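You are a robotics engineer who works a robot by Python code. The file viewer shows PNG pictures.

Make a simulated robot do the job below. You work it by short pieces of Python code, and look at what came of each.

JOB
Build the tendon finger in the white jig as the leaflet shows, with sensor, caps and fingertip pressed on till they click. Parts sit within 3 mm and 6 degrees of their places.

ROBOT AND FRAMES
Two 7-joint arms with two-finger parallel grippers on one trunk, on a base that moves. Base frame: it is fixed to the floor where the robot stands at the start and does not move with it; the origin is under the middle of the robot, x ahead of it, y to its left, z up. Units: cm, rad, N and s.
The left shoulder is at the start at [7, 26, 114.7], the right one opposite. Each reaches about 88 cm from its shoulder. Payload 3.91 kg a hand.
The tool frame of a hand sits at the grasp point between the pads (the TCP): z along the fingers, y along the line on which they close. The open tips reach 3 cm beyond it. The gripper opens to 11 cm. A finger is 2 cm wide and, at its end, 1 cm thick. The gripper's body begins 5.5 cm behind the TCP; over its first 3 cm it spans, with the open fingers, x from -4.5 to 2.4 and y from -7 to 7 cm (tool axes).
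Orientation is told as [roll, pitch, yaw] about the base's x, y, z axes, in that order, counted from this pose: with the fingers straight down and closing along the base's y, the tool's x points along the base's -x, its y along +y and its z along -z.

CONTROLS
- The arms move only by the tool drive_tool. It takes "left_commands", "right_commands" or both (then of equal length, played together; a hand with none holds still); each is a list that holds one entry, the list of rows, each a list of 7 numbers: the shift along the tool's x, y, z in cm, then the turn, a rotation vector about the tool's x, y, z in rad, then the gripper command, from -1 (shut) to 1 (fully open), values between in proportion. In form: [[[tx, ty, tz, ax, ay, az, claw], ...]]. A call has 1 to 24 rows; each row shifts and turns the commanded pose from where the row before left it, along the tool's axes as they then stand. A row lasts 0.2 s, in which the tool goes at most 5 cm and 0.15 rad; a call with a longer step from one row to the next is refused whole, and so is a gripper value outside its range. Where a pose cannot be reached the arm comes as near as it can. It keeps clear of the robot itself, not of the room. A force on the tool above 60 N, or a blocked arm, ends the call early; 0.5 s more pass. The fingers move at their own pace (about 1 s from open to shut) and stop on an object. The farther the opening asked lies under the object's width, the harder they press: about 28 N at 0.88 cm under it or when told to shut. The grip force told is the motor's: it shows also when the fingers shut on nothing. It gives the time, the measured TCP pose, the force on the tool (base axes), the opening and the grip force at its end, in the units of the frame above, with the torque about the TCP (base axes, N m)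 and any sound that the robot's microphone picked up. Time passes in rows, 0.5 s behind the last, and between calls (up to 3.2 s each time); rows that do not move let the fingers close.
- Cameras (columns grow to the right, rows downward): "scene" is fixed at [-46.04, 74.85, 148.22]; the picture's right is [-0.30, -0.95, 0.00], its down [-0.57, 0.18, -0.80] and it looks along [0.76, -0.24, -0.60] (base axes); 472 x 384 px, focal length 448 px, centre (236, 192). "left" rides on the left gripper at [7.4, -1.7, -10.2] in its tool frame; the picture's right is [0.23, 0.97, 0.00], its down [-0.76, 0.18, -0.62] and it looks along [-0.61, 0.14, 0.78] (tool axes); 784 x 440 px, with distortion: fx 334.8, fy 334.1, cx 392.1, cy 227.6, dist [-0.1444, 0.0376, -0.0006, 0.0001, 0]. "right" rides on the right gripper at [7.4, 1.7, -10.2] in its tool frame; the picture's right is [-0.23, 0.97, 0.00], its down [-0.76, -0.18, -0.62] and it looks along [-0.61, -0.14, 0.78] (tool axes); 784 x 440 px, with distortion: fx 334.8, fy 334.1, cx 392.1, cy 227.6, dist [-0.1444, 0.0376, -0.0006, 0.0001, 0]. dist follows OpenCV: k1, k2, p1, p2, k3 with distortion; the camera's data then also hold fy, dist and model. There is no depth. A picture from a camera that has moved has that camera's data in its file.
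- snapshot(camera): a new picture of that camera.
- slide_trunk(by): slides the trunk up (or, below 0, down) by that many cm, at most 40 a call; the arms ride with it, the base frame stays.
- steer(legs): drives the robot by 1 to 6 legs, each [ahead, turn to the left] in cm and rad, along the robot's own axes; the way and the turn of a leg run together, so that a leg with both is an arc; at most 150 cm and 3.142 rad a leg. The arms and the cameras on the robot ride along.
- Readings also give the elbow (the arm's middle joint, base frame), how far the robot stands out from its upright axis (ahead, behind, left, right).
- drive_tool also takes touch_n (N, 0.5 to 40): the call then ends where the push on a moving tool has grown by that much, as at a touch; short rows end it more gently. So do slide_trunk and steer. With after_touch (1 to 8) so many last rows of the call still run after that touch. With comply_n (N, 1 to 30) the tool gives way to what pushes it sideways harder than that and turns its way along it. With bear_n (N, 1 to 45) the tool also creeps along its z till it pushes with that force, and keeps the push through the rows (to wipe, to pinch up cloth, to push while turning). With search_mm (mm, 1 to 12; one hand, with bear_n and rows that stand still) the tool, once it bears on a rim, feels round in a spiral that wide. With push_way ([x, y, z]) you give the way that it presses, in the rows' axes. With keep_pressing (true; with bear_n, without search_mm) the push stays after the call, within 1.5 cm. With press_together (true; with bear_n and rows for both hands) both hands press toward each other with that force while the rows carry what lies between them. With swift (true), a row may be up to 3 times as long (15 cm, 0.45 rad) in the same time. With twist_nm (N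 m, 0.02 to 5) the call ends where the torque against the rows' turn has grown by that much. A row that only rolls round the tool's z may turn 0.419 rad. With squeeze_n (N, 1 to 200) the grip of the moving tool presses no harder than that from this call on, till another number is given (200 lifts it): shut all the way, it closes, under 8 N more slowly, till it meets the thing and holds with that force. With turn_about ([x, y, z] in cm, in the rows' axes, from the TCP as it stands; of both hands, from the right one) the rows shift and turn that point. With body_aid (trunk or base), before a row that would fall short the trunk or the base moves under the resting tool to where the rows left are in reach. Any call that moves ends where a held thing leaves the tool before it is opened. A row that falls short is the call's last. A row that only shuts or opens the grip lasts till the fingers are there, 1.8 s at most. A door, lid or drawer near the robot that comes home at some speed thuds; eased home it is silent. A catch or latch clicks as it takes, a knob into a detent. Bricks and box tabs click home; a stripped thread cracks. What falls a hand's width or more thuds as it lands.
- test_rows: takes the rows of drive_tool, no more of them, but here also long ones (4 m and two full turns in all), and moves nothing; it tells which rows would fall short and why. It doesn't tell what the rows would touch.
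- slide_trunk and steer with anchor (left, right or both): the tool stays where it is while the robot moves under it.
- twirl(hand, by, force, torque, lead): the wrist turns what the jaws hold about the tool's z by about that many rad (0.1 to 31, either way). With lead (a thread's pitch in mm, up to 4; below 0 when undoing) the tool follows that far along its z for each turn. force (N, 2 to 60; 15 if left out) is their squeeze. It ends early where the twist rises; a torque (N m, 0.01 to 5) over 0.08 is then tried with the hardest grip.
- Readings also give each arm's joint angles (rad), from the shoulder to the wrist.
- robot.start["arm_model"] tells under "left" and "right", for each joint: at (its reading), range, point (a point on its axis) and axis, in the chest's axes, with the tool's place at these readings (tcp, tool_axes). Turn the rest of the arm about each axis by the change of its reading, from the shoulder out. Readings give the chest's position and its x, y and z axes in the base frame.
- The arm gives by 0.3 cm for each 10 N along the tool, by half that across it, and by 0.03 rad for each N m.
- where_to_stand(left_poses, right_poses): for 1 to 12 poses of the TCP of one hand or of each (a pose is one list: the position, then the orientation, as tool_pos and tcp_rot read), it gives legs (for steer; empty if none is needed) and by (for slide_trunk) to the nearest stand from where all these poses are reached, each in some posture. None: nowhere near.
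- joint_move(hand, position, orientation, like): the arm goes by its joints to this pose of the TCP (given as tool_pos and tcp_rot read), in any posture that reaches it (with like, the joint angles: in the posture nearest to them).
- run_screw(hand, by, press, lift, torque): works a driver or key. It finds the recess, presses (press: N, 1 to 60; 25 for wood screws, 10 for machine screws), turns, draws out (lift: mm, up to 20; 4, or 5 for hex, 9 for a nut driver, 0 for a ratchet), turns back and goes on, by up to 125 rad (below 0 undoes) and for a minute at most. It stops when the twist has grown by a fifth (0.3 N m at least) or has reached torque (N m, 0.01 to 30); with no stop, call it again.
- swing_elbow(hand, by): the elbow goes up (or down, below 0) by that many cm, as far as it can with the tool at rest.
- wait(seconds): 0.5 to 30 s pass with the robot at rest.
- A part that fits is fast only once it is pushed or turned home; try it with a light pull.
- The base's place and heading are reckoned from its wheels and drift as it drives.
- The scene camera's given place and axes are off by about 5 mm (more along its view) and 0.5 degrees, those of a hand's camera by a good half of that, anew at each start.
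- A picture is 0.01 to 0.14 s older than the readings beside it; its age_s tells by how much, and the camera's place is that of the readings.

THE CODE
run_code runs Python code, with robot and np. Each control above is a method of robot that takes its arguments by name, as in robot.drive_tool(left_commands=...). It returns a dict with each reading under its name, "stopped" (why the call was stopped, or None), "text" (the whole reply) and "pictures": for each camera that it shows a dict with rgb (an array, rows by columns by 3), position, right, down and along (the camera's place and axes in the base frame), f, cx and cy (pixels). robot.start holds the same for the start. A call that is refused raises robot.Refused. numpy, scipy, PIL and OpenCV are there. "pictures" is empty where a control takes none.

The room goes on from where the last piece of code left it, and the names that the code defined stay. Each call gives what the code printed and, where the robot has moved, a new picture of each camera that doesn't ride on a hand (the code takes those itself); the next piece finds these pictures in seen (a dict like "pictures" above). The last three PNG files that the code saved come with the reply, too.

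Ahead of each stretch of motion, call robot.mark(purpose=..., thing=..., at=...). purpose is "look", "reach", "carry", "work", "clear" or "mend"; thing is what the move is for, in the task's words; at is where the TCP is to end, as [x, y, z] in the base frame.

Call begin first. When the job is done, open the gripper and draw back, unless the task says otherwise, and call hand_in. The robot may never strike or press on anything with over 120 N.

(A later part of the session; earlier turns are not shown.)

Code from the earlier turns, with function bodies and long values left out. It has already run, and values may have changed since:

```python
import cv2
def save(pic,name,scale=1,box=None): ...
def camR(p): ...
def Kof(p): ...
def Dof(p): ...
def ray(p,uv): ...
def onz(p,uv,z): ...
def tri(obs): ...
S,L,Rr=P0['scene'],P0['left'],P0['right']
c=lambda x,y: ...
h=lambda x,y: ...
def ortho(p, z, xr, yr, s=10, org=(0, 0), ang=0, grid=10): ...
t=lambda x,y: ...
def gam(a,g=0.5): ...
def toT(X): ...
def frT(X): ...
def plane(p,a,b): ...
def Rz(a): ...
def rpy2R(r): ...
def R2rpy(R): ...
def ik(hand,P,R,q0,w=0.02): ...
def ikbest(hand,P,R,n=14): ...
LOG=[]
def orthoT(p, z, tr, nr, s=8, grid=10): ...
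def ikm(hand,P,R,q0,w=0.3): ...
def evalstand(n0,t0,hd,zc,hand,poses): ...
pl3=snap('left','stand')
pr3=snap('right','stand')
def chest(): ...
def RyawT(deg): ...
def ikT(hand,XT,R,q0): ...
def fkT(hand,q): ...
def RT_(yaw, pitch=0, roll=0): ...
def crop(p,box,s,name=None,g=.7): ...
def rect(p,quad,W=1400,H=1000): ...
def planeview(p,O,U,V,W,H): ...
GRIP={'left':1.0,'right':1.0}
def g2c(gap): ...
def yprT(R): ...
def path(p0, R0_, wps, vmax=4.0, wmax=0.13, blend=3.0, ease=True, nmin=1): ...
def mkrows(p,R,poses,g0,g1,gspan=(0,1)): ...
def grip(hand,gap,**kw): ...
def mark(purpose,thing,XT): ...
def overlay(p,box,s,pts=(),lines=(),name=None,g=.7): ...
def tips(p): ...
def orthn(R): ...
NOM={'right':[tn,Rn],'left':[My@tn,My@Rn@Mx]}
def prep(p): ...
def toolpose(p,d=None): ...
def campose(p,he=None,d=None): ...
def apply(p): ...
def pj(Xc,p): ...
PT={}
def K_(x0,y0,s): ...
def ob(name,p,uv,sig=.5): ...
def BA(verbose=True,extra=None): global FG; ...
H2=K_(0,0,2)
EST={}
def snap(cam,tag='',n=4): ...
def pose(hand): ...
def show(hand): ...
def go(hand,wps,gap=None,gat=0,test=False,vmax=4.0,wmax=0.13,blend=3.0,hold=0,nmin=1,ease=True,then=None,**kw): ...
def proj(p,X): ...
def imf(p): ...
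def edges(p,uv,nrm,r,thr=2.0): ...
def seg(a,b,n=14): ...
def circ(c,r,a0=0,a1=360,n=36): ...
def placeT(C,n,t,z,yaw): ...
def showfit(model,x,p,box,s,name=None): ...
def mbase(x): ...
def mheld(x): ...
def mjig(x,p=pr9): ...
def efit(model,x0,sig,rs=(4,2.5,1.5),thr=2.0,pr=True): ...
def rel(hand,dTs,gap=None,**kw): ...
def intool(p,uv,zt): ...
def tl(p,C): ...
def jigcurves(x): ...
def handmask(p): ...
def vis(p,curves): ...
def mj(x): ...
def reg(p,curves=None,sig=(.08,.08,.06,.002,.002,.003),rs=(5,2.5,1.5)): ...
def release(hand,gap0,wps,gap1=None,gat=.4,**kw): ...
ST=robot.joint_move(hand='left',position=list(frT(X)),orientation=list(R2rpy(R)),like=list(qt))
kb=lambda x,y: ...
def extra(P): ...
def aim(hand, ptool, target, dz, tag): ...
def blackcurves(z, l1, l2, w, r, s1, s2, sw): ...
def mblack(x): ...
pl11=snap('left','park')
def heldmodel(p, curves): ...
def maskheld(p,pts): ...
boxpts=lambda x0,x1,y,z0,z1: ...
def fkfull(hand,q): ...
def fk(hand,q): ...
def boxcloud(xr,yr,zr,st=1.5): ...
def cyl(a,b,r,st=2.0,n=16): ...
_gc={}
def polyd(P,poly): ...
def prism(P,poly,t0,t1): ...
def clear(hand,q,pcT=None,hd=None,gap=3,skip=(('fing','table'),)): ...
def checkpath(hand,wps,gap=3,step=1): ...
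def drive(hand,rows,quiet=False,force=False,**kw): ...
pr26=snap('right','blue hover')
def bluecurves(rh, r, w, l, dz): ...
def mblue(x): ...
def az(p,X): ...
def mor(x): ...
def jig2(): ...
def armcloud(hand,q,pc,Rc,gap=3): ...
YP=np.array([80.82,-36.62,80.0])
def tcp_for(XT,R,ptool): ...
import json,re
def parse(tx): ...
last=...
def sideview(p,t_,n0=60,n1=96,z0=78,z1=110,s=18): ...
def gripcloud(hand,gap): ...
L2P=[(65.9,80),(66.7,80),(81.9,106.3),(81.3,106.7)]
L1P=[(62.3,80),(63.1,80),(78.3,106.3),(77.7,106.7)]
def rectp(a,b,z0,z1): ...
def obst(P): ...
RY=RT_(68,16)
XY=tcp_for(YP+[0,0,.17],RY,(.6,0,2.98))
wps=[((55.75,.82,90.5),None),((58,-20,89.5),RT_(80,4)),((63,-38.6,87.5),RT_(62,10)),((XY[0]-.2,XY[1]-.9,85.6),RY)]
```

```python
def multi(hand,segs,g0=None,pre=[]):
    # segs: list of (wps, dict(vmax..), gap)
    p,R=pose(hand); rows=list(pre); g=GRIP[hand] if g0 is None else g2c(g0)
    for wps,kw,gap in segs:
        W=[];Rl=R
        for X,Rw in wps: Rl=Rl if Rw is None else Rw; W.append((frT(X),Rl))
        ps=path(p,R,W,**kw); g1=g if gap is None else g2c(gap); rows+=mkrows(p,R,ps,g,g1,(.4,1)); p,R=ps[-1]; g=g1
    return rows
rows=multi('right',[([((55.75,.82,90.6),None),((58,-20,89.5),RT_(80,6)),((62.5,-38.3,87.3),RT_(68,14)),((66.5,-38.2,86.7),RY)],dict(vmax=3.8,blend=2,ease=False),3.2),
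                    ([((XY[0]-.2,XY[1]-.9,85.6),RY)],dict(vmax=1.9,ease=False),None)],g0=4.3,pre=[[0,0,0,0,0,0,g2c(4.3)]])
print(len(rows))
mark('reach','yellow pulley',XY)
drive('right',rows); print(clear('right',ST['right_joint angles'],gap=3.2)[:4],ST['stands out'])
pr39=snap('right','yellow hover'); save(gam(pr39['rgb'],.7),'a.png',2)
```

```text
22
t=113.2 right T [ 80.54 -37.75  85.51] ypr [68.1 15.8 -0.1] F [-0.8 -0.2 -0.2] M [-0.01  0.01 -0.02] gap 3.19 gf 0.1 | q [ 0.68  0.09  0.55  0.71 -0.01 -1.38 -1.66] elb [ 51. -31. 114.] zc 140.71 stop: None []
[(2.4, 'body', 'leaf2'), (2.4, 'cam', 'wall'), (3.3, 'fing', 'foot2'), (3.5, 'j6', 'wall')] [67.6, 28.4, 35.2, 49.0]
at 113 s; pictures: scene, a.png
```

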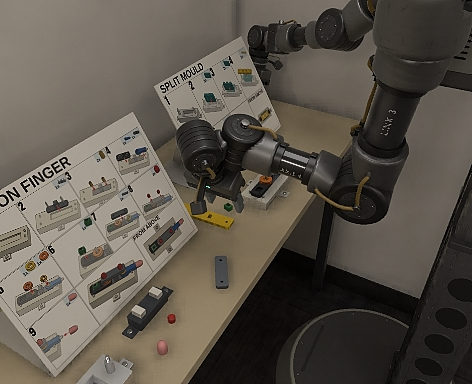

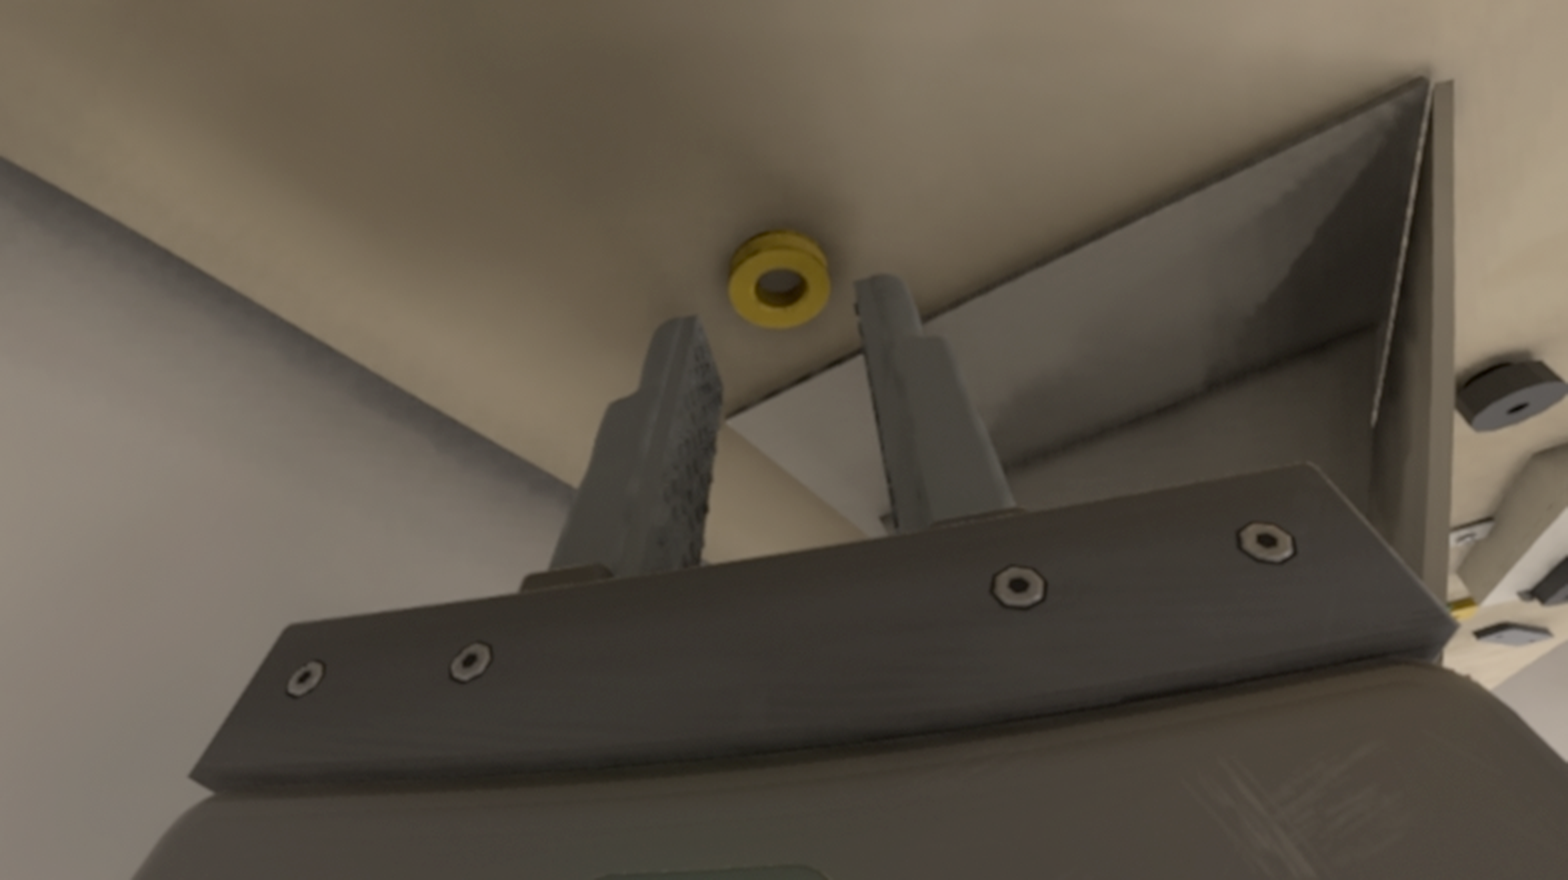

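```python
def pulleymodel(ps,c0):
    def m(x):
        out=[]
        for p in ps:
            a=az(p,frT(c0)); out+=[(p,placeT(circ((0,0,0),x[3],a-80,a+80,24),*x[:3],0)),(p,placeT(circ((0,0,-x[5]),x[3],a+125,a+235,18),*x[:3],0)),(p,placeT(circ((0,0,-.06),x[4],a+110,a+250,16),*x[:3],0))]
        return out
    return m
c0=toT(onz(pr39,H2(780,288),80.7)); print(c0)
m=pulleymodel([pr39],c0); xy=efit(m,[c0[0],c0[1],80.7,1.2,.62,.7],[.3,.3,.02,.2,.03,.03],rs=(4,3,1.5))
showfit(m,xy,pr39,(350,100,440,180),10,'a.png')
print('foot corner',toT(onz(pr39,H2(1428,80),80.3)),toT(onz(pr39,H2(724,420),80.3)),'l2R',toT(onz(pr39,H2(1453,81),80.5)))
```

```text
[ 80.998 -36.786  80.7  ]
fit [ 81.057 -36.678  80.701   1.184   0.649   0.684] n 52/58 med 0.14 px
foot corner [ 66.686 -33.179  80.3  ] [ 85.463 -33.336  80.3  ] l2R [ 66.348 -33.022  80.5  ]
at 113 s; pictures: a.png
```

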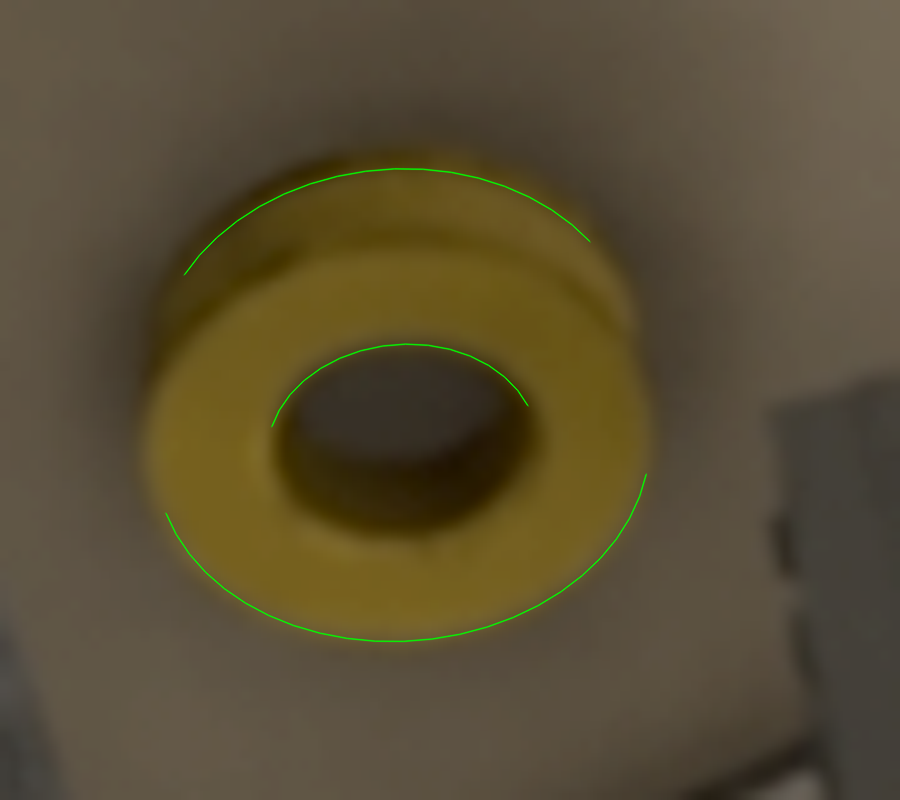

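```python
YP=np.array([81.0,-36.78,80]); XY=tcp_for(YP+[0,0,.17],RY,(.55,0,2.98)); print(XY)
go('right',[((XY[0]-.05,XY[1]-.12,84.4),RY),(XY,None)],gap=3.5,vmax=.45,blend=.8,touch_n=4)
pr40=snap('right','yellow pre')
m=pulleymodel([pr40],YP); xy=efit(m,[81.0,-36.78,80.8,1.2,.63,.8],[.3,.3,.02,.03,.03,.03],rs=(4,3,1.5),thr=1)
cen=(frT([xy[0],xy[1],80.0])-pr40['tp'])@pr40['tR']; print('bottom centre in tool',cen)
if abs(cen[1])<.35 and .2<cen[0]<.9 and cen[2]<3.35:
    grip('right',0)
pr41=snap('right','yellow held'); save(np.hstack([crop(pr40,(320,90,460,210),5),crop(pr41,(320,90,460,210),5)]),'a.png')
```

```text
[ 80.89  -37.051  83.186]
t=115.0 right T [ 80.94 -37.    83.22] ypr [68.  16.3  0.3] F [-0.1 -0.8  0. ] M [ 0.01 -0.03  0.  ] gap 3.46 gf 0.1 | q [ 0.75  0.13  0.54  0.47 -0.02 -1.22 -1.66] elb [ 53. -33. 116.] zc 140.71 stop: None []
fit [ 80.938 -36.701  80.8     1.191   0.638   0.796] n 55/58 med 0.10 px
bottom centre in tool [0.635 0.099 3.167]
t=115.8 right T [ 80.99 -37.04  83.19] ypr [68.  16.3  0.2] F [-0.3 -0.   0.2] M [-0.04 -0.   -0.02] gap 2.26 gf 27.7 | q [ 0.75  0.13  0.55  0.48 -0.02 -1.23 -1.66] elb [ 53. -32. 115.] zc 140.71 stop: None []
at 116 s; pictures: scene, a.png
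```

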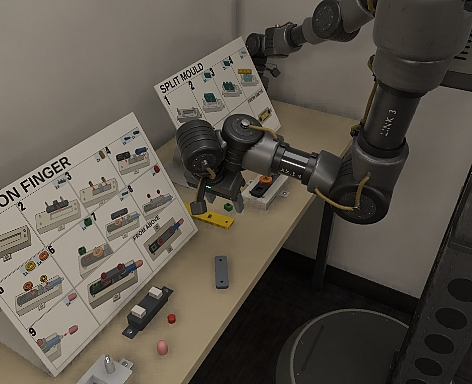

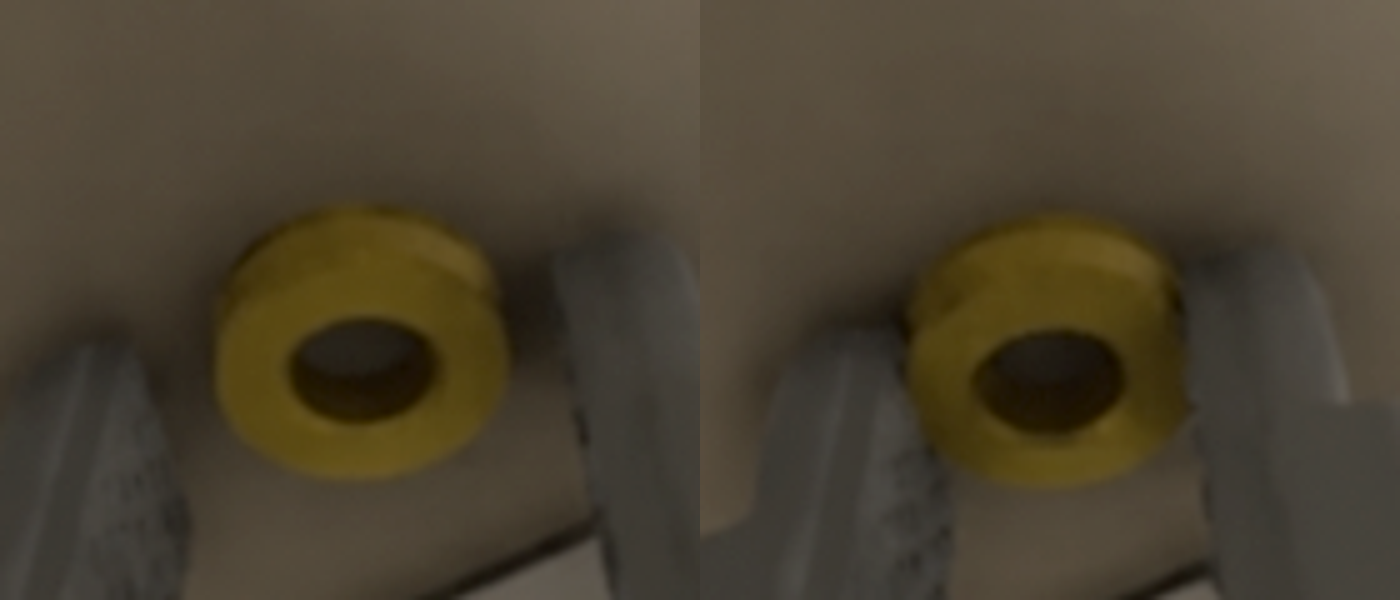

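```python
def heldpulley(p,pit0):
    m=heldmodel(p,[circ((0,0,.4),1.19,-55,55,20),circ((0,0,-.4),1.19,135,225,16),circ((0,0,.34),.635,110,250,16),circ((0,0,-.34),.635,-45,45,10)])
    x=efit(m,[.65,.02,2.78,0,pit0,0],[.3,.1,.04,.01,6,1],thr=1); return m,x
for p in [pr40,pr41]: m,xh=heldpulley(p,16.3)
R2=RT_(89.5,16.3); X2=tcp_for(toT(PT['P2'])+[0,0,1.2],R2,(.55,0,3.17)); print(X2)
rows=multi('right',[([((80.6,-37.7,85.6),RY),((66.5,-38.2,86.7),RY)],dict(vmax=1.9,blend=1.2,ease=False),None),([((62.5,-38.3,87.3),RT_(69,16)),((57,-18,90),RT_(85,16)),(X2,R2)],dict(vmax=3.6,blend=2),None)])
print(len(rows))
mark('carry','yellow pulley',X2-[0,0,3.5])
drive('right',rows)
pr42=snap('right','yellow over'); maskheld(pr42,boxpts(-.8,2.0,1.3,2.2,3.3)); reg(pr42,jig2())
m,xh=heldpulley(pr42,16.3)
overlay(pr42,(260,0,540,280),5,lines=[circ(PT['P1'],.2),circ(PT['P2'],.2)]+[C for p,C in m(xh)]+jig2(),name='a.png');
```

```text
fit [ 0.524  0.099  2.782  0.    16.156 -0.36 ] n 61/62 med 0.13 px
fit [ 0.457  0.001  2.776 -0.    16.934  0.517] n 59/62 med 0.17 px
[55.593 -5.692 90.107]
21
t=120.9 right T [55.5  -5.68 90.  ] ypr [89.5 16.   0.1] F [ 0.9  0.4 -0.5] M [ 0.   -0.01 -0.03] gap 2.25 gf 28.2 | q [-0.04 -0.14 -0.46  1.83  0.59 -1.77 -1.69] elb [ 27. -19. 103.] zc 140.71 stop: None []
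fit [-0.005 -0.127 -0.011 -0.001  0.001 -0.002] n 96/96 med 0.13 px
reg yellow over [55.41  -5.765 89.991] [89.395 16.061  0.126]
fit [ 0.472  0.01   2.771 -0.    14.982  0.091] n 61/62 med 0.23 px
at 121 s; pictures: scene, a.png
```

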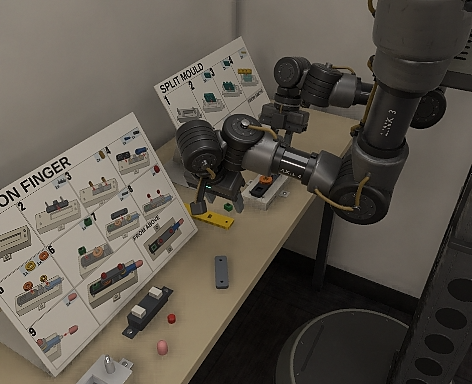

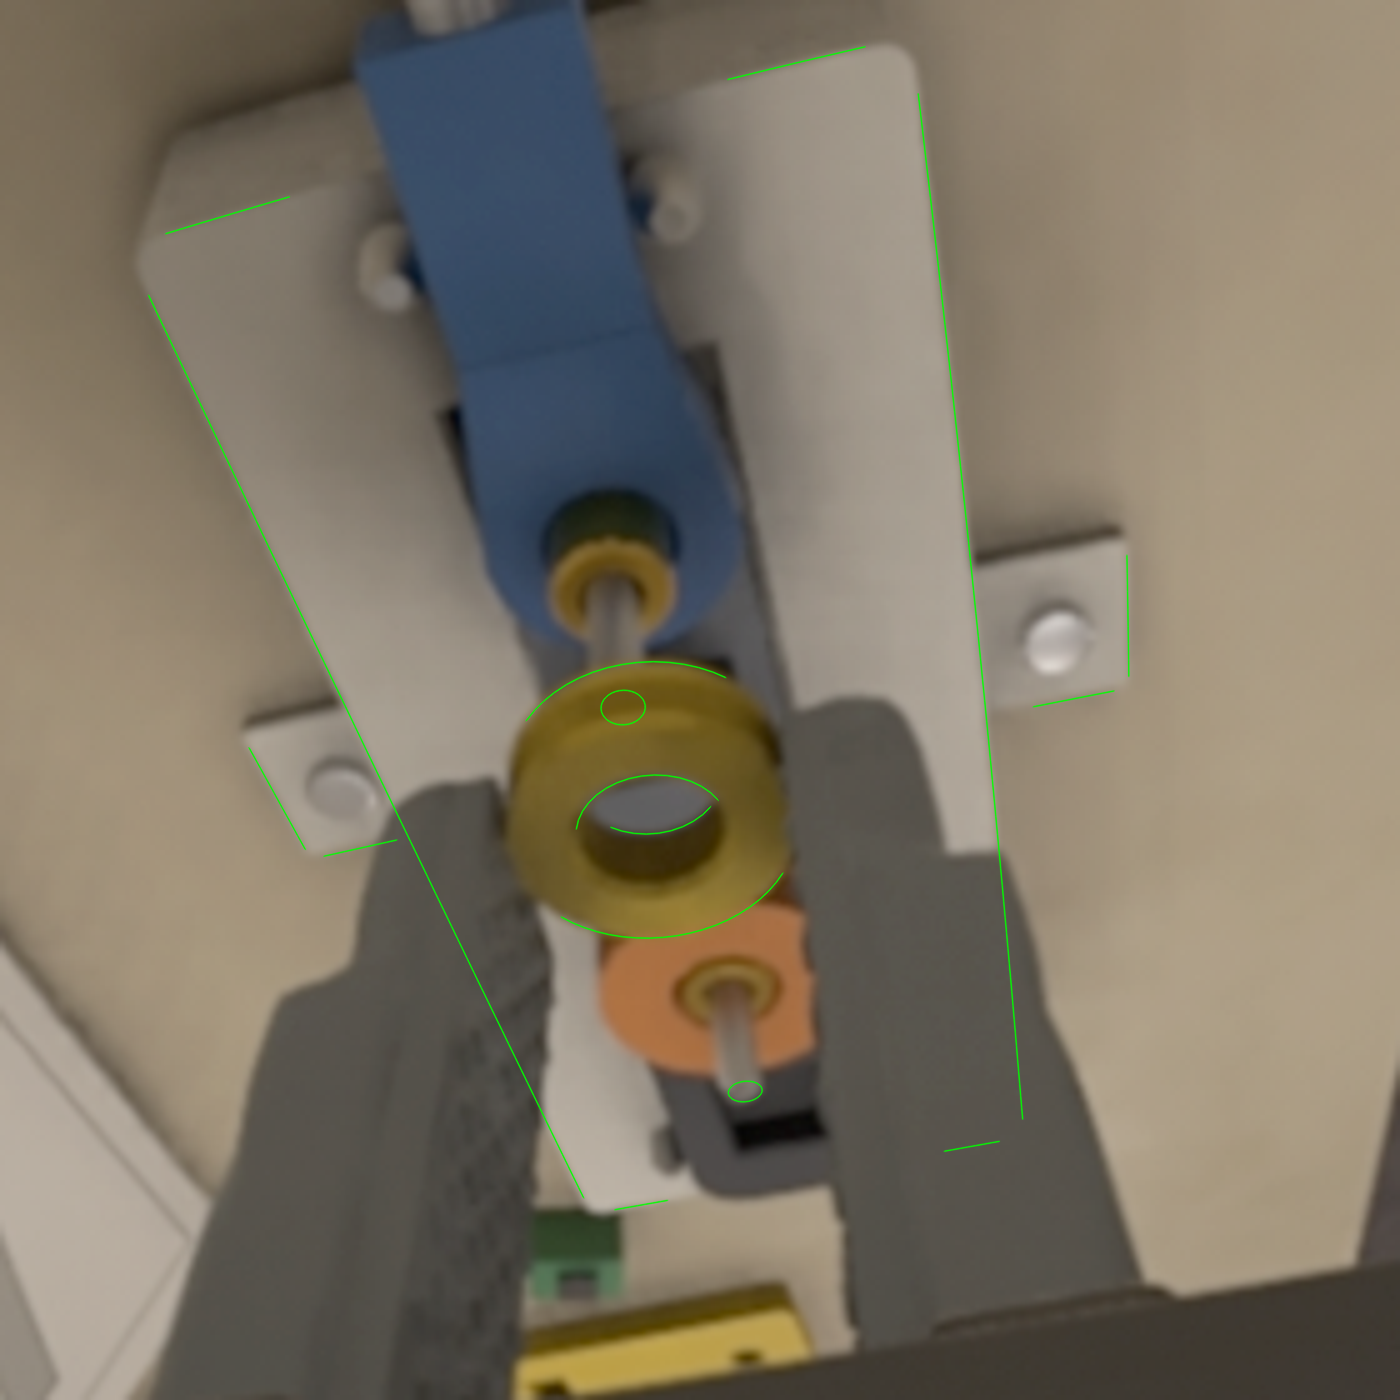

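```python
hb=[.58,.01,3.155]; e=toT(PT['P2'])-toT(tl(pr42,hb)); print(e)
rel('right',[(e[0],e[1],-.4),(0,0,-.55),(0,0,-.5),(0,0,-.5),(0,0,-.35)],touch_n=5)
pr43=snap('right','yellow low'); maskheld(pr43,boxpts(-.8,2.0,1.3,2.2,3.3)); reg(pr43,jig2()); e=toT(PT['P2'])-toT(tl(pr43,hb)); print(e)
overlay(pr43,(340,110,450,220),8,lines=[circ(PT['P2'],.2)],name='a.png')
if not ST['stopped'] and np.hypot(e[0],e[1])<.25:
    rel('right',[(e[0]*.7,e[1]*.7,-.05),(0,0,-.15),(0,0,-.15)]+[(0,0,-.2)]*6,touch_n=9)
    pr44=snap('right','yellow in'); maskheld(pr44,boxpts(-.8,2.0,1.3,2.2,3.3)); reg(pr44,jig2()); print(toT(tl(pr44,hb)))
    crop(pr44,(260,0,540,280),5,'b.png')
```

```text
[ 0.2    0.119 -1.089]
t=123.0 right T [55.63 -5.42 87.65] ypr [89.5 16.1  0.1] F [-0.1 -0.  -0.3] M [-0.01 -0.    0.03] gap 2.25 gf 27.7 | q [ 0.02 -0.14 -0.55  1.7   1.05 -1.72 -2.05] elb [ 29. -19. 104.] zc 140.75 stop: None []
fit [ 0.046 -0.065 -0.01   0.001  0.001 -0.001] n 82/82 med 0.14 px
reg yellow low [55.62  -5.494 87.638] [89.43  16.206  0.117]
[-0.01  -0.16   1.264]
t=125.3 right T [55.68 -5.53 87.05] ypr [89.5 16.1  0. ] F [-0.3 -0.6 -0.7] M [0.03 0.   0.01] gap 2.25 gf 27.9 | q [ 0.06 -0.14 -0.59  1.64  1.3  -1.72 -2.25] elb [ 30. -19. 104.] zc 140.75 stop: None []
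fit [-0.014 -0.145 -0.024 -0.    -0.    -0.   ] n 62/78 med 0.11 px
reg yellow in [55.569 -5.625 87.029] [89.485 16.05   0.028]
[55.56  -5.31  83.836]
at 125 s; pictures: scene, a.png, b.png
```

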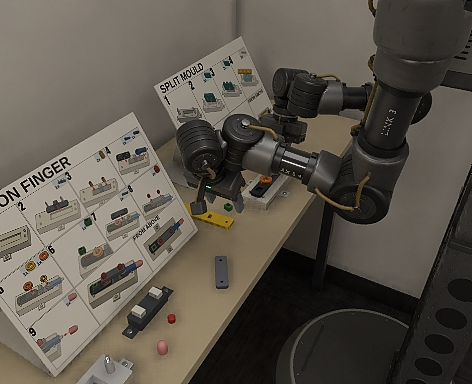

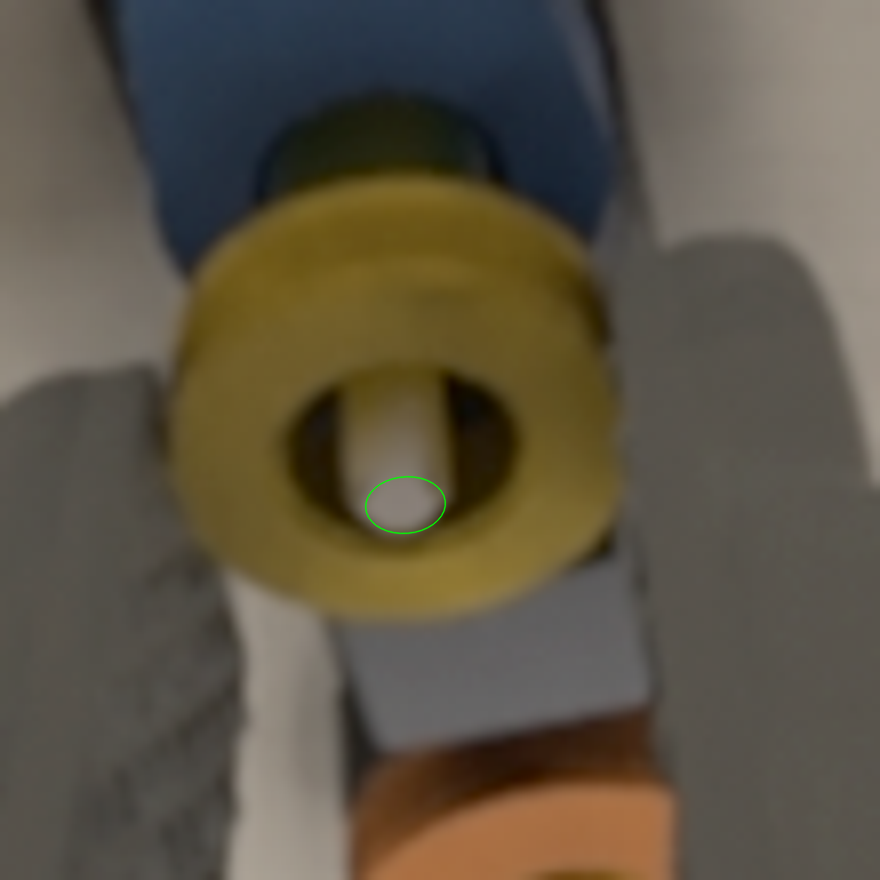

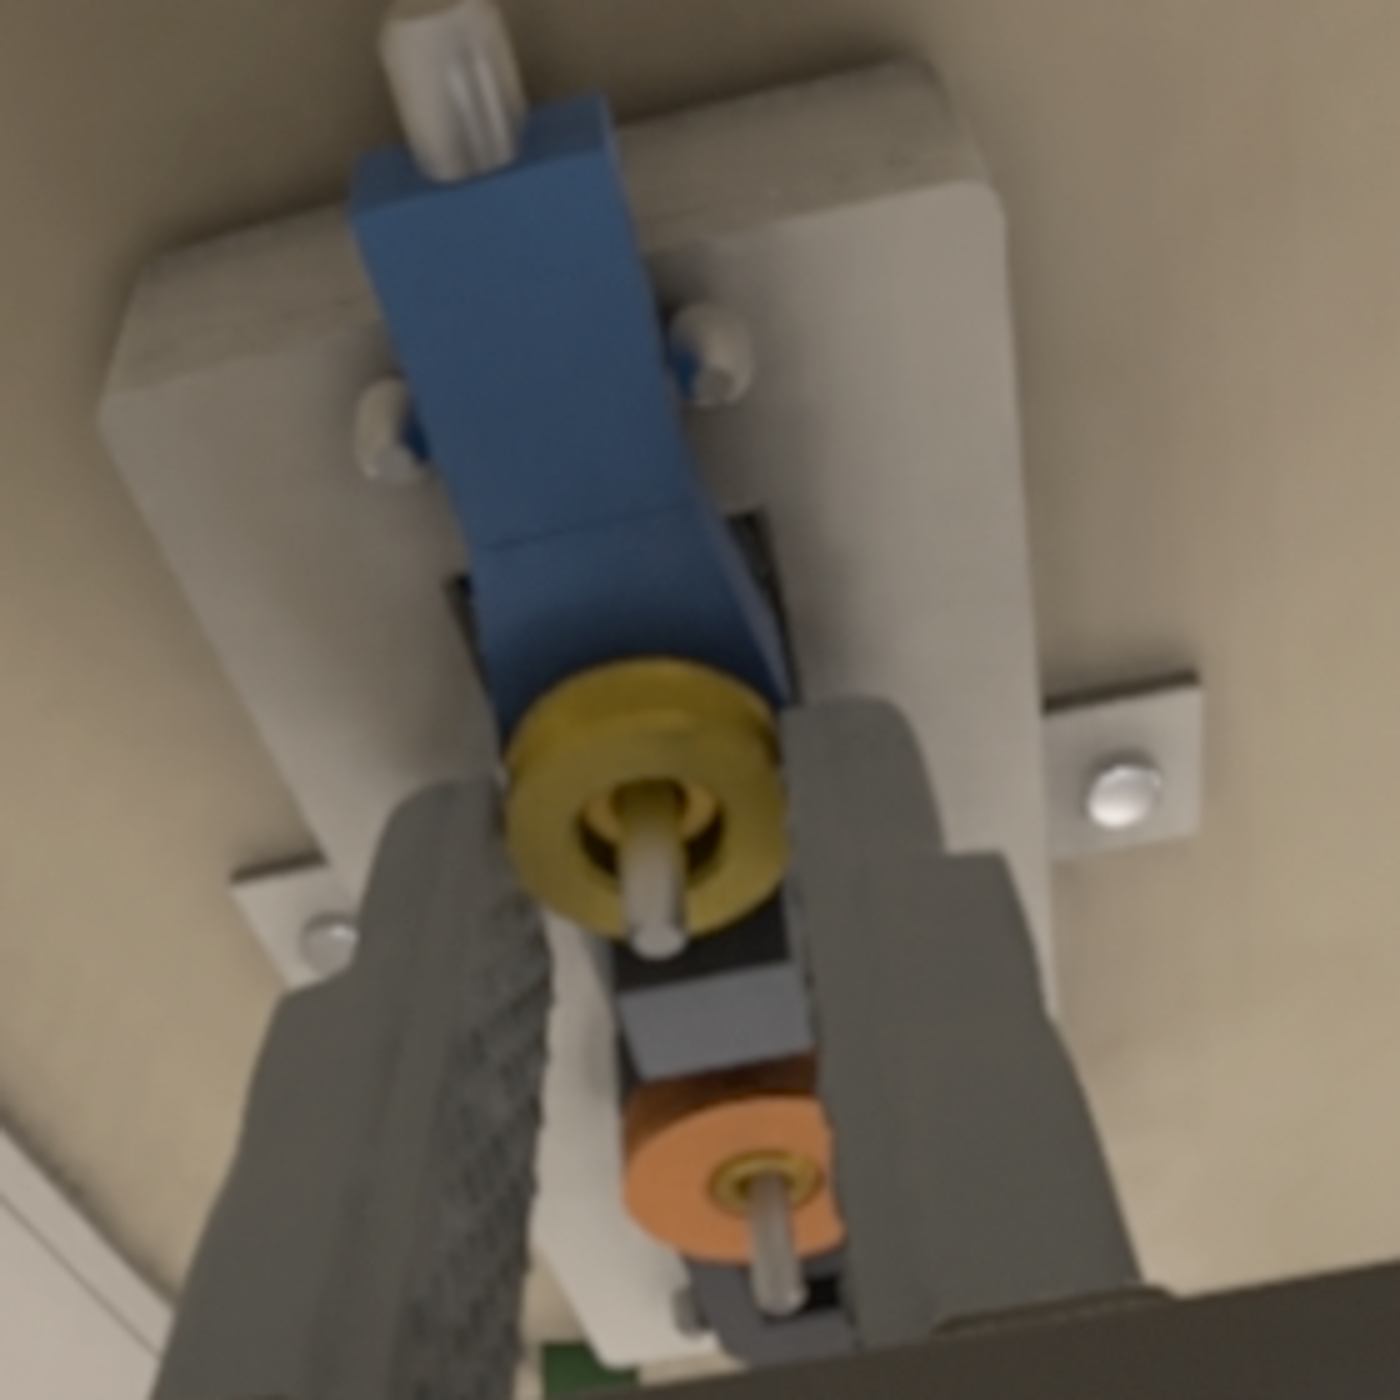

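```python
print(ST['text'])
p,R=pose('right')
for d in [.3,.8,2]:
    print(robot.test_rows(right_commands=[[[float(v) for v in np.r_[R.T@np.array([0,0,-d]),0,0,0,-1]]]])['text'])
p2=robot.snapshot(camera='right')['pictures']['right']; print(toT(p2['position']),toT(pr44['position']))
```

```text
time: 125.3
left_tool_pos: [27.26, 53.75, 90.89]
left_tcp_rot: [-0.002, -0.457, -0.811]
left_force: [-0.2, -0.5, -0.8]
left_torque: [-0.03, -0.03, 0.02]
left_finger_gap: 6.0
left_gripper_force: 0.0
left_joint angles: [0.009, -0.166, 0.093, 1.868, 0.733, -2.011, -2.349]
left_elbow: [7.07, 34.43, 103.48]
right_tool_pos: [44.11, 34.28, 87.15]
right_tcp_rot: [0.001, -0.281, 2.322]
right_force: [0.2, -0.7, -0.7]
right_torque: [0.02, 0.02, 0.01]
right_finger_gap: 2.25
right_gripper_force: 27.9
right_joint angles: [0.061, -0.141, -0.592, 1.644, 1.295, -1.724, -2.248]
right_elbow: [35.07, 6.9, 103.7]
right joints allow a turn about the tool's z of: [5.236, 0.0]
trunk travel left (down, up): [-91.8, 2.2]
robot x, y, heading: [12.92, 12.64, 0.76]
stands out: [44.0, 28.4, 35.2, 32.4]
chest position: [13.29, 12.66, 140.75]
chest axes: [[0.7257, 0.688, -0.0001], [-0.688, 0.7257, -0.0001], [0.0, 0.0002, 1.0]]
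every row is in reach
right hand would fall short: row 1 (row 1: the arm would meet the robot's body; short by 0.8 cm and 0.0 rad; another posture of the arm reaches the last pose; with body_aid the robot looks for a place from which the rows are in reach)
right hand would fall short: row 1 (row 1: the arm would meet the robot's body; short by 2.0 cm and 0.0 rad; another posture of the arm reaches the last pose; with body_aid the robot looks for a place from which the rows are in reach)
[ 53.887 -15.431  94.77 ] [ 53.856 -14.903  94.676]
at 125 s; pictures: scene
```

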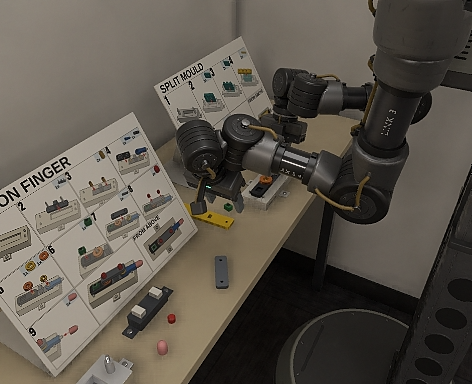

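```python
ST=robot.slide_trunk(by=-0.75,touch_n=6); EST.clear(); show('right')
pr45=snap('right','yellow in2'); maskheld(pr45,boxpts(-.8,2.0,1.3,2.2,3.3)); reg(pr45,jig2()); print(toT(tl(pr45,hb)))
crop(pr45,(260,0,540,280),5,'b.png');
```

```text
t=126.6 right T [55.73 -5.59 86.59] ypr [89.5 16.1  0. ] F [-0.1  0.2  1.2] M [-0.02 -0.01 -0.01] gap 2.25 gf 28.2 | q [ 0.06 -0.14 -0.6   1.65  1.3  -1.73 -2.24] elb [ 30. -19. 103.] zc 140.18 stop: the force on the tool changed by as much as was asked; the commanded pose is now the measured one ['stopped: the force on the tool changed by as much as was asked; the commanded pose is now the measured one']
fit [-0.03  -0.151 -0.02   0.001  0.002  0.   ] n 73/75 med 0.19 px
reg yellow in2 [55.609 -5.682 86.573] [89.483 16.187  0.074]
[55.597 -5.359 83.382]
at 127 s; pictures: scene, b.png
```

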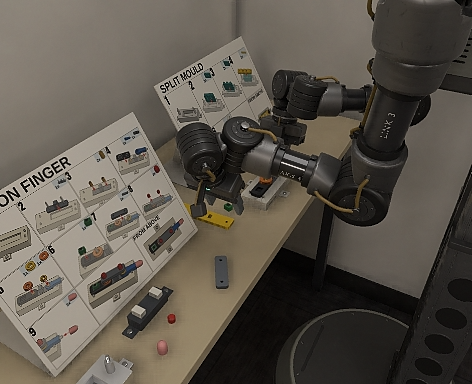

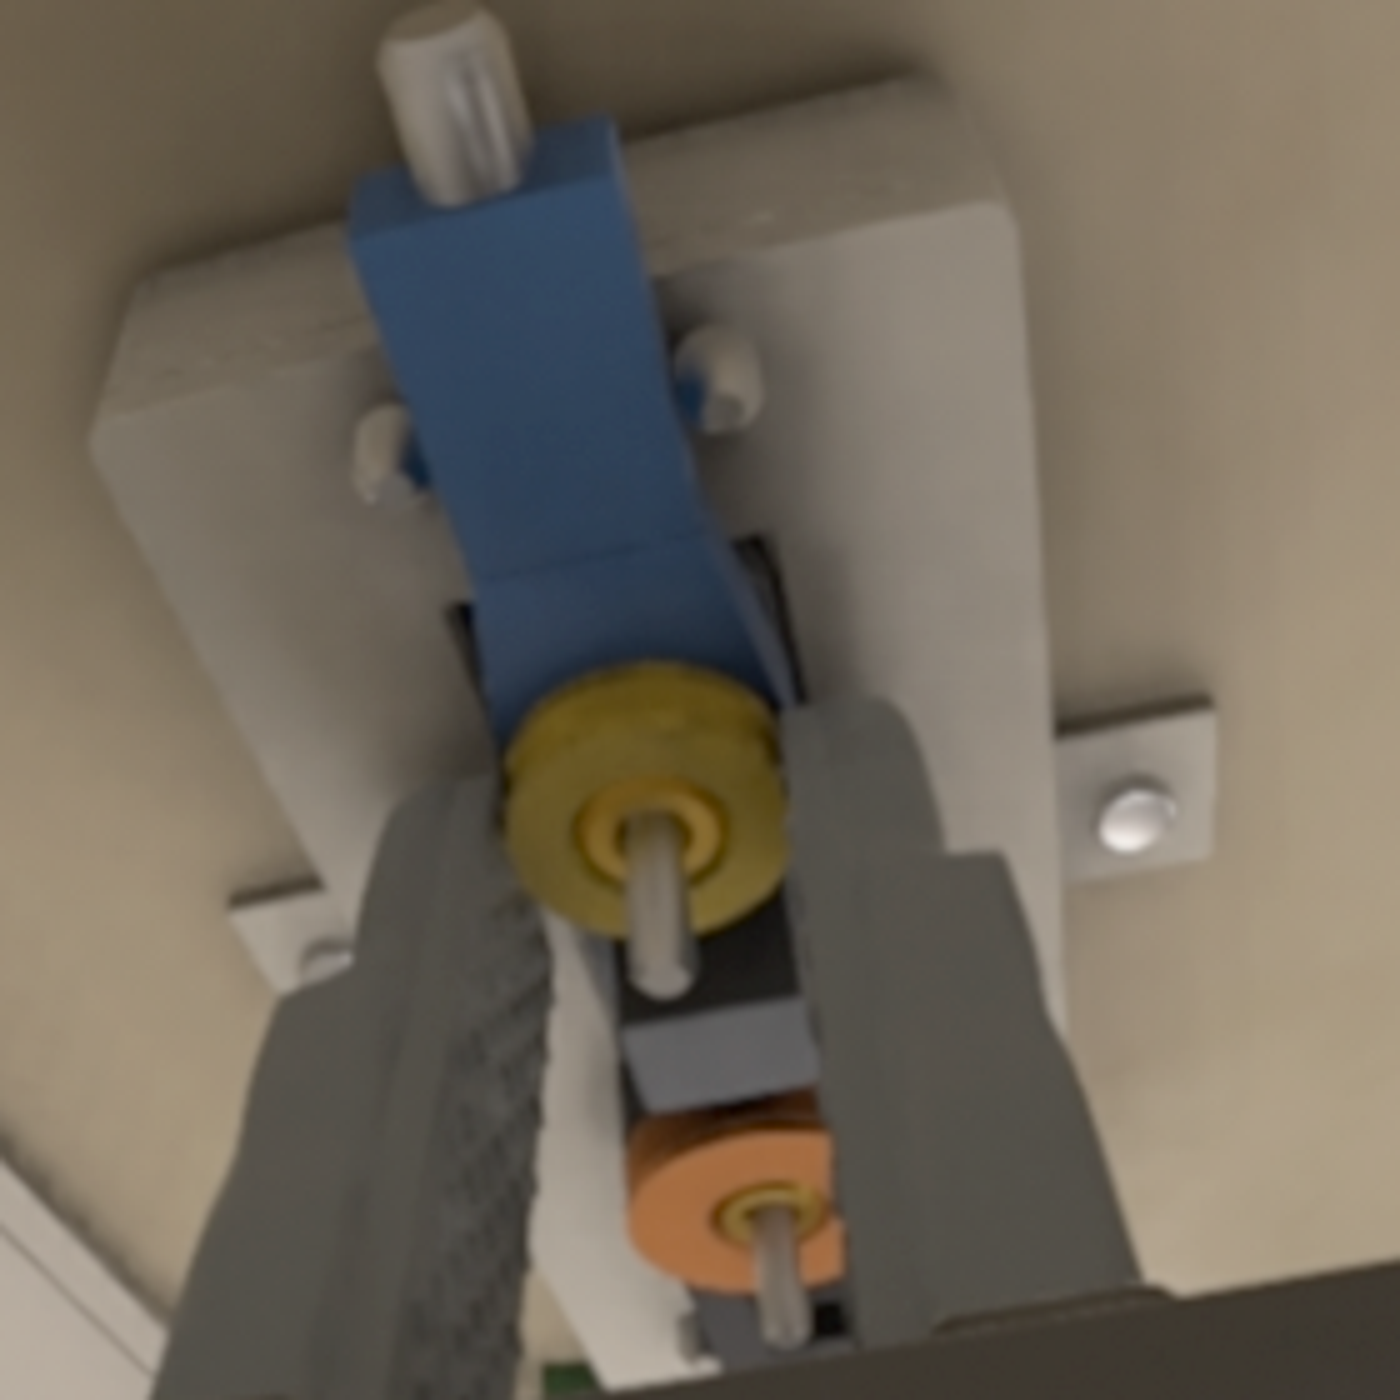

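```python
print('cap2',toT(onz(pr3,H2(970,295),80.8)))
print('L1 top right: from pr3 on t=21.9', [ (lambda o,d:(o+d*(21.9-o[1])/d[1]))(*map(toT,ray(p,uv))) for p,uv in [(S,t(397,337)),(L,h(1318,680))]])
print('L2 top left',toT(tri([(pr3,H2(888,405)),(pl3,H2(187,418))])[0]))
for n in ['l1R','l1a','l1b','l1c','l1d','l1e']: print(n,toT(PT[n]))
a=crop(pr3,(420,90,540,200),6); b=crop(pl11,(600,160,720,270),6); c_=crop(L,(430,160,550,270),6)
save(np.vstack([np.hstack([a,b]),np.hstack([c_,crop(pl3,(140,90,260,200),6)])]),'a.png')
r=robot.test_rows(right_commands=[[[0,0,-1,0,0,0,-1]]]); print(r)
```

```text
cap2 [86.456 20.665 80.8  ]
L1 top right: from pr3 on t=21.9 [array([ 78.279,  21.9  , 105.184]), array([ 73.787,  21.9  , 108.633])]
L2 top left [ 81.657   8.679 106.22 ]
l1R [62.53  21.898 80.56 ]
l1a [63.38  37.878 80.992]
l1b [64.597 35.369 83.376]
l1c [65.009 32.307 84.432]
l1d [65.809 35.244 85.188]
l1e [68.197 38.897 89.86 ]
{'stopped': None, 'text': 'every row is in reach', 'every row is in reach': '', 'pictures': {}}
at 127 s; pictures: scene, a.png
```

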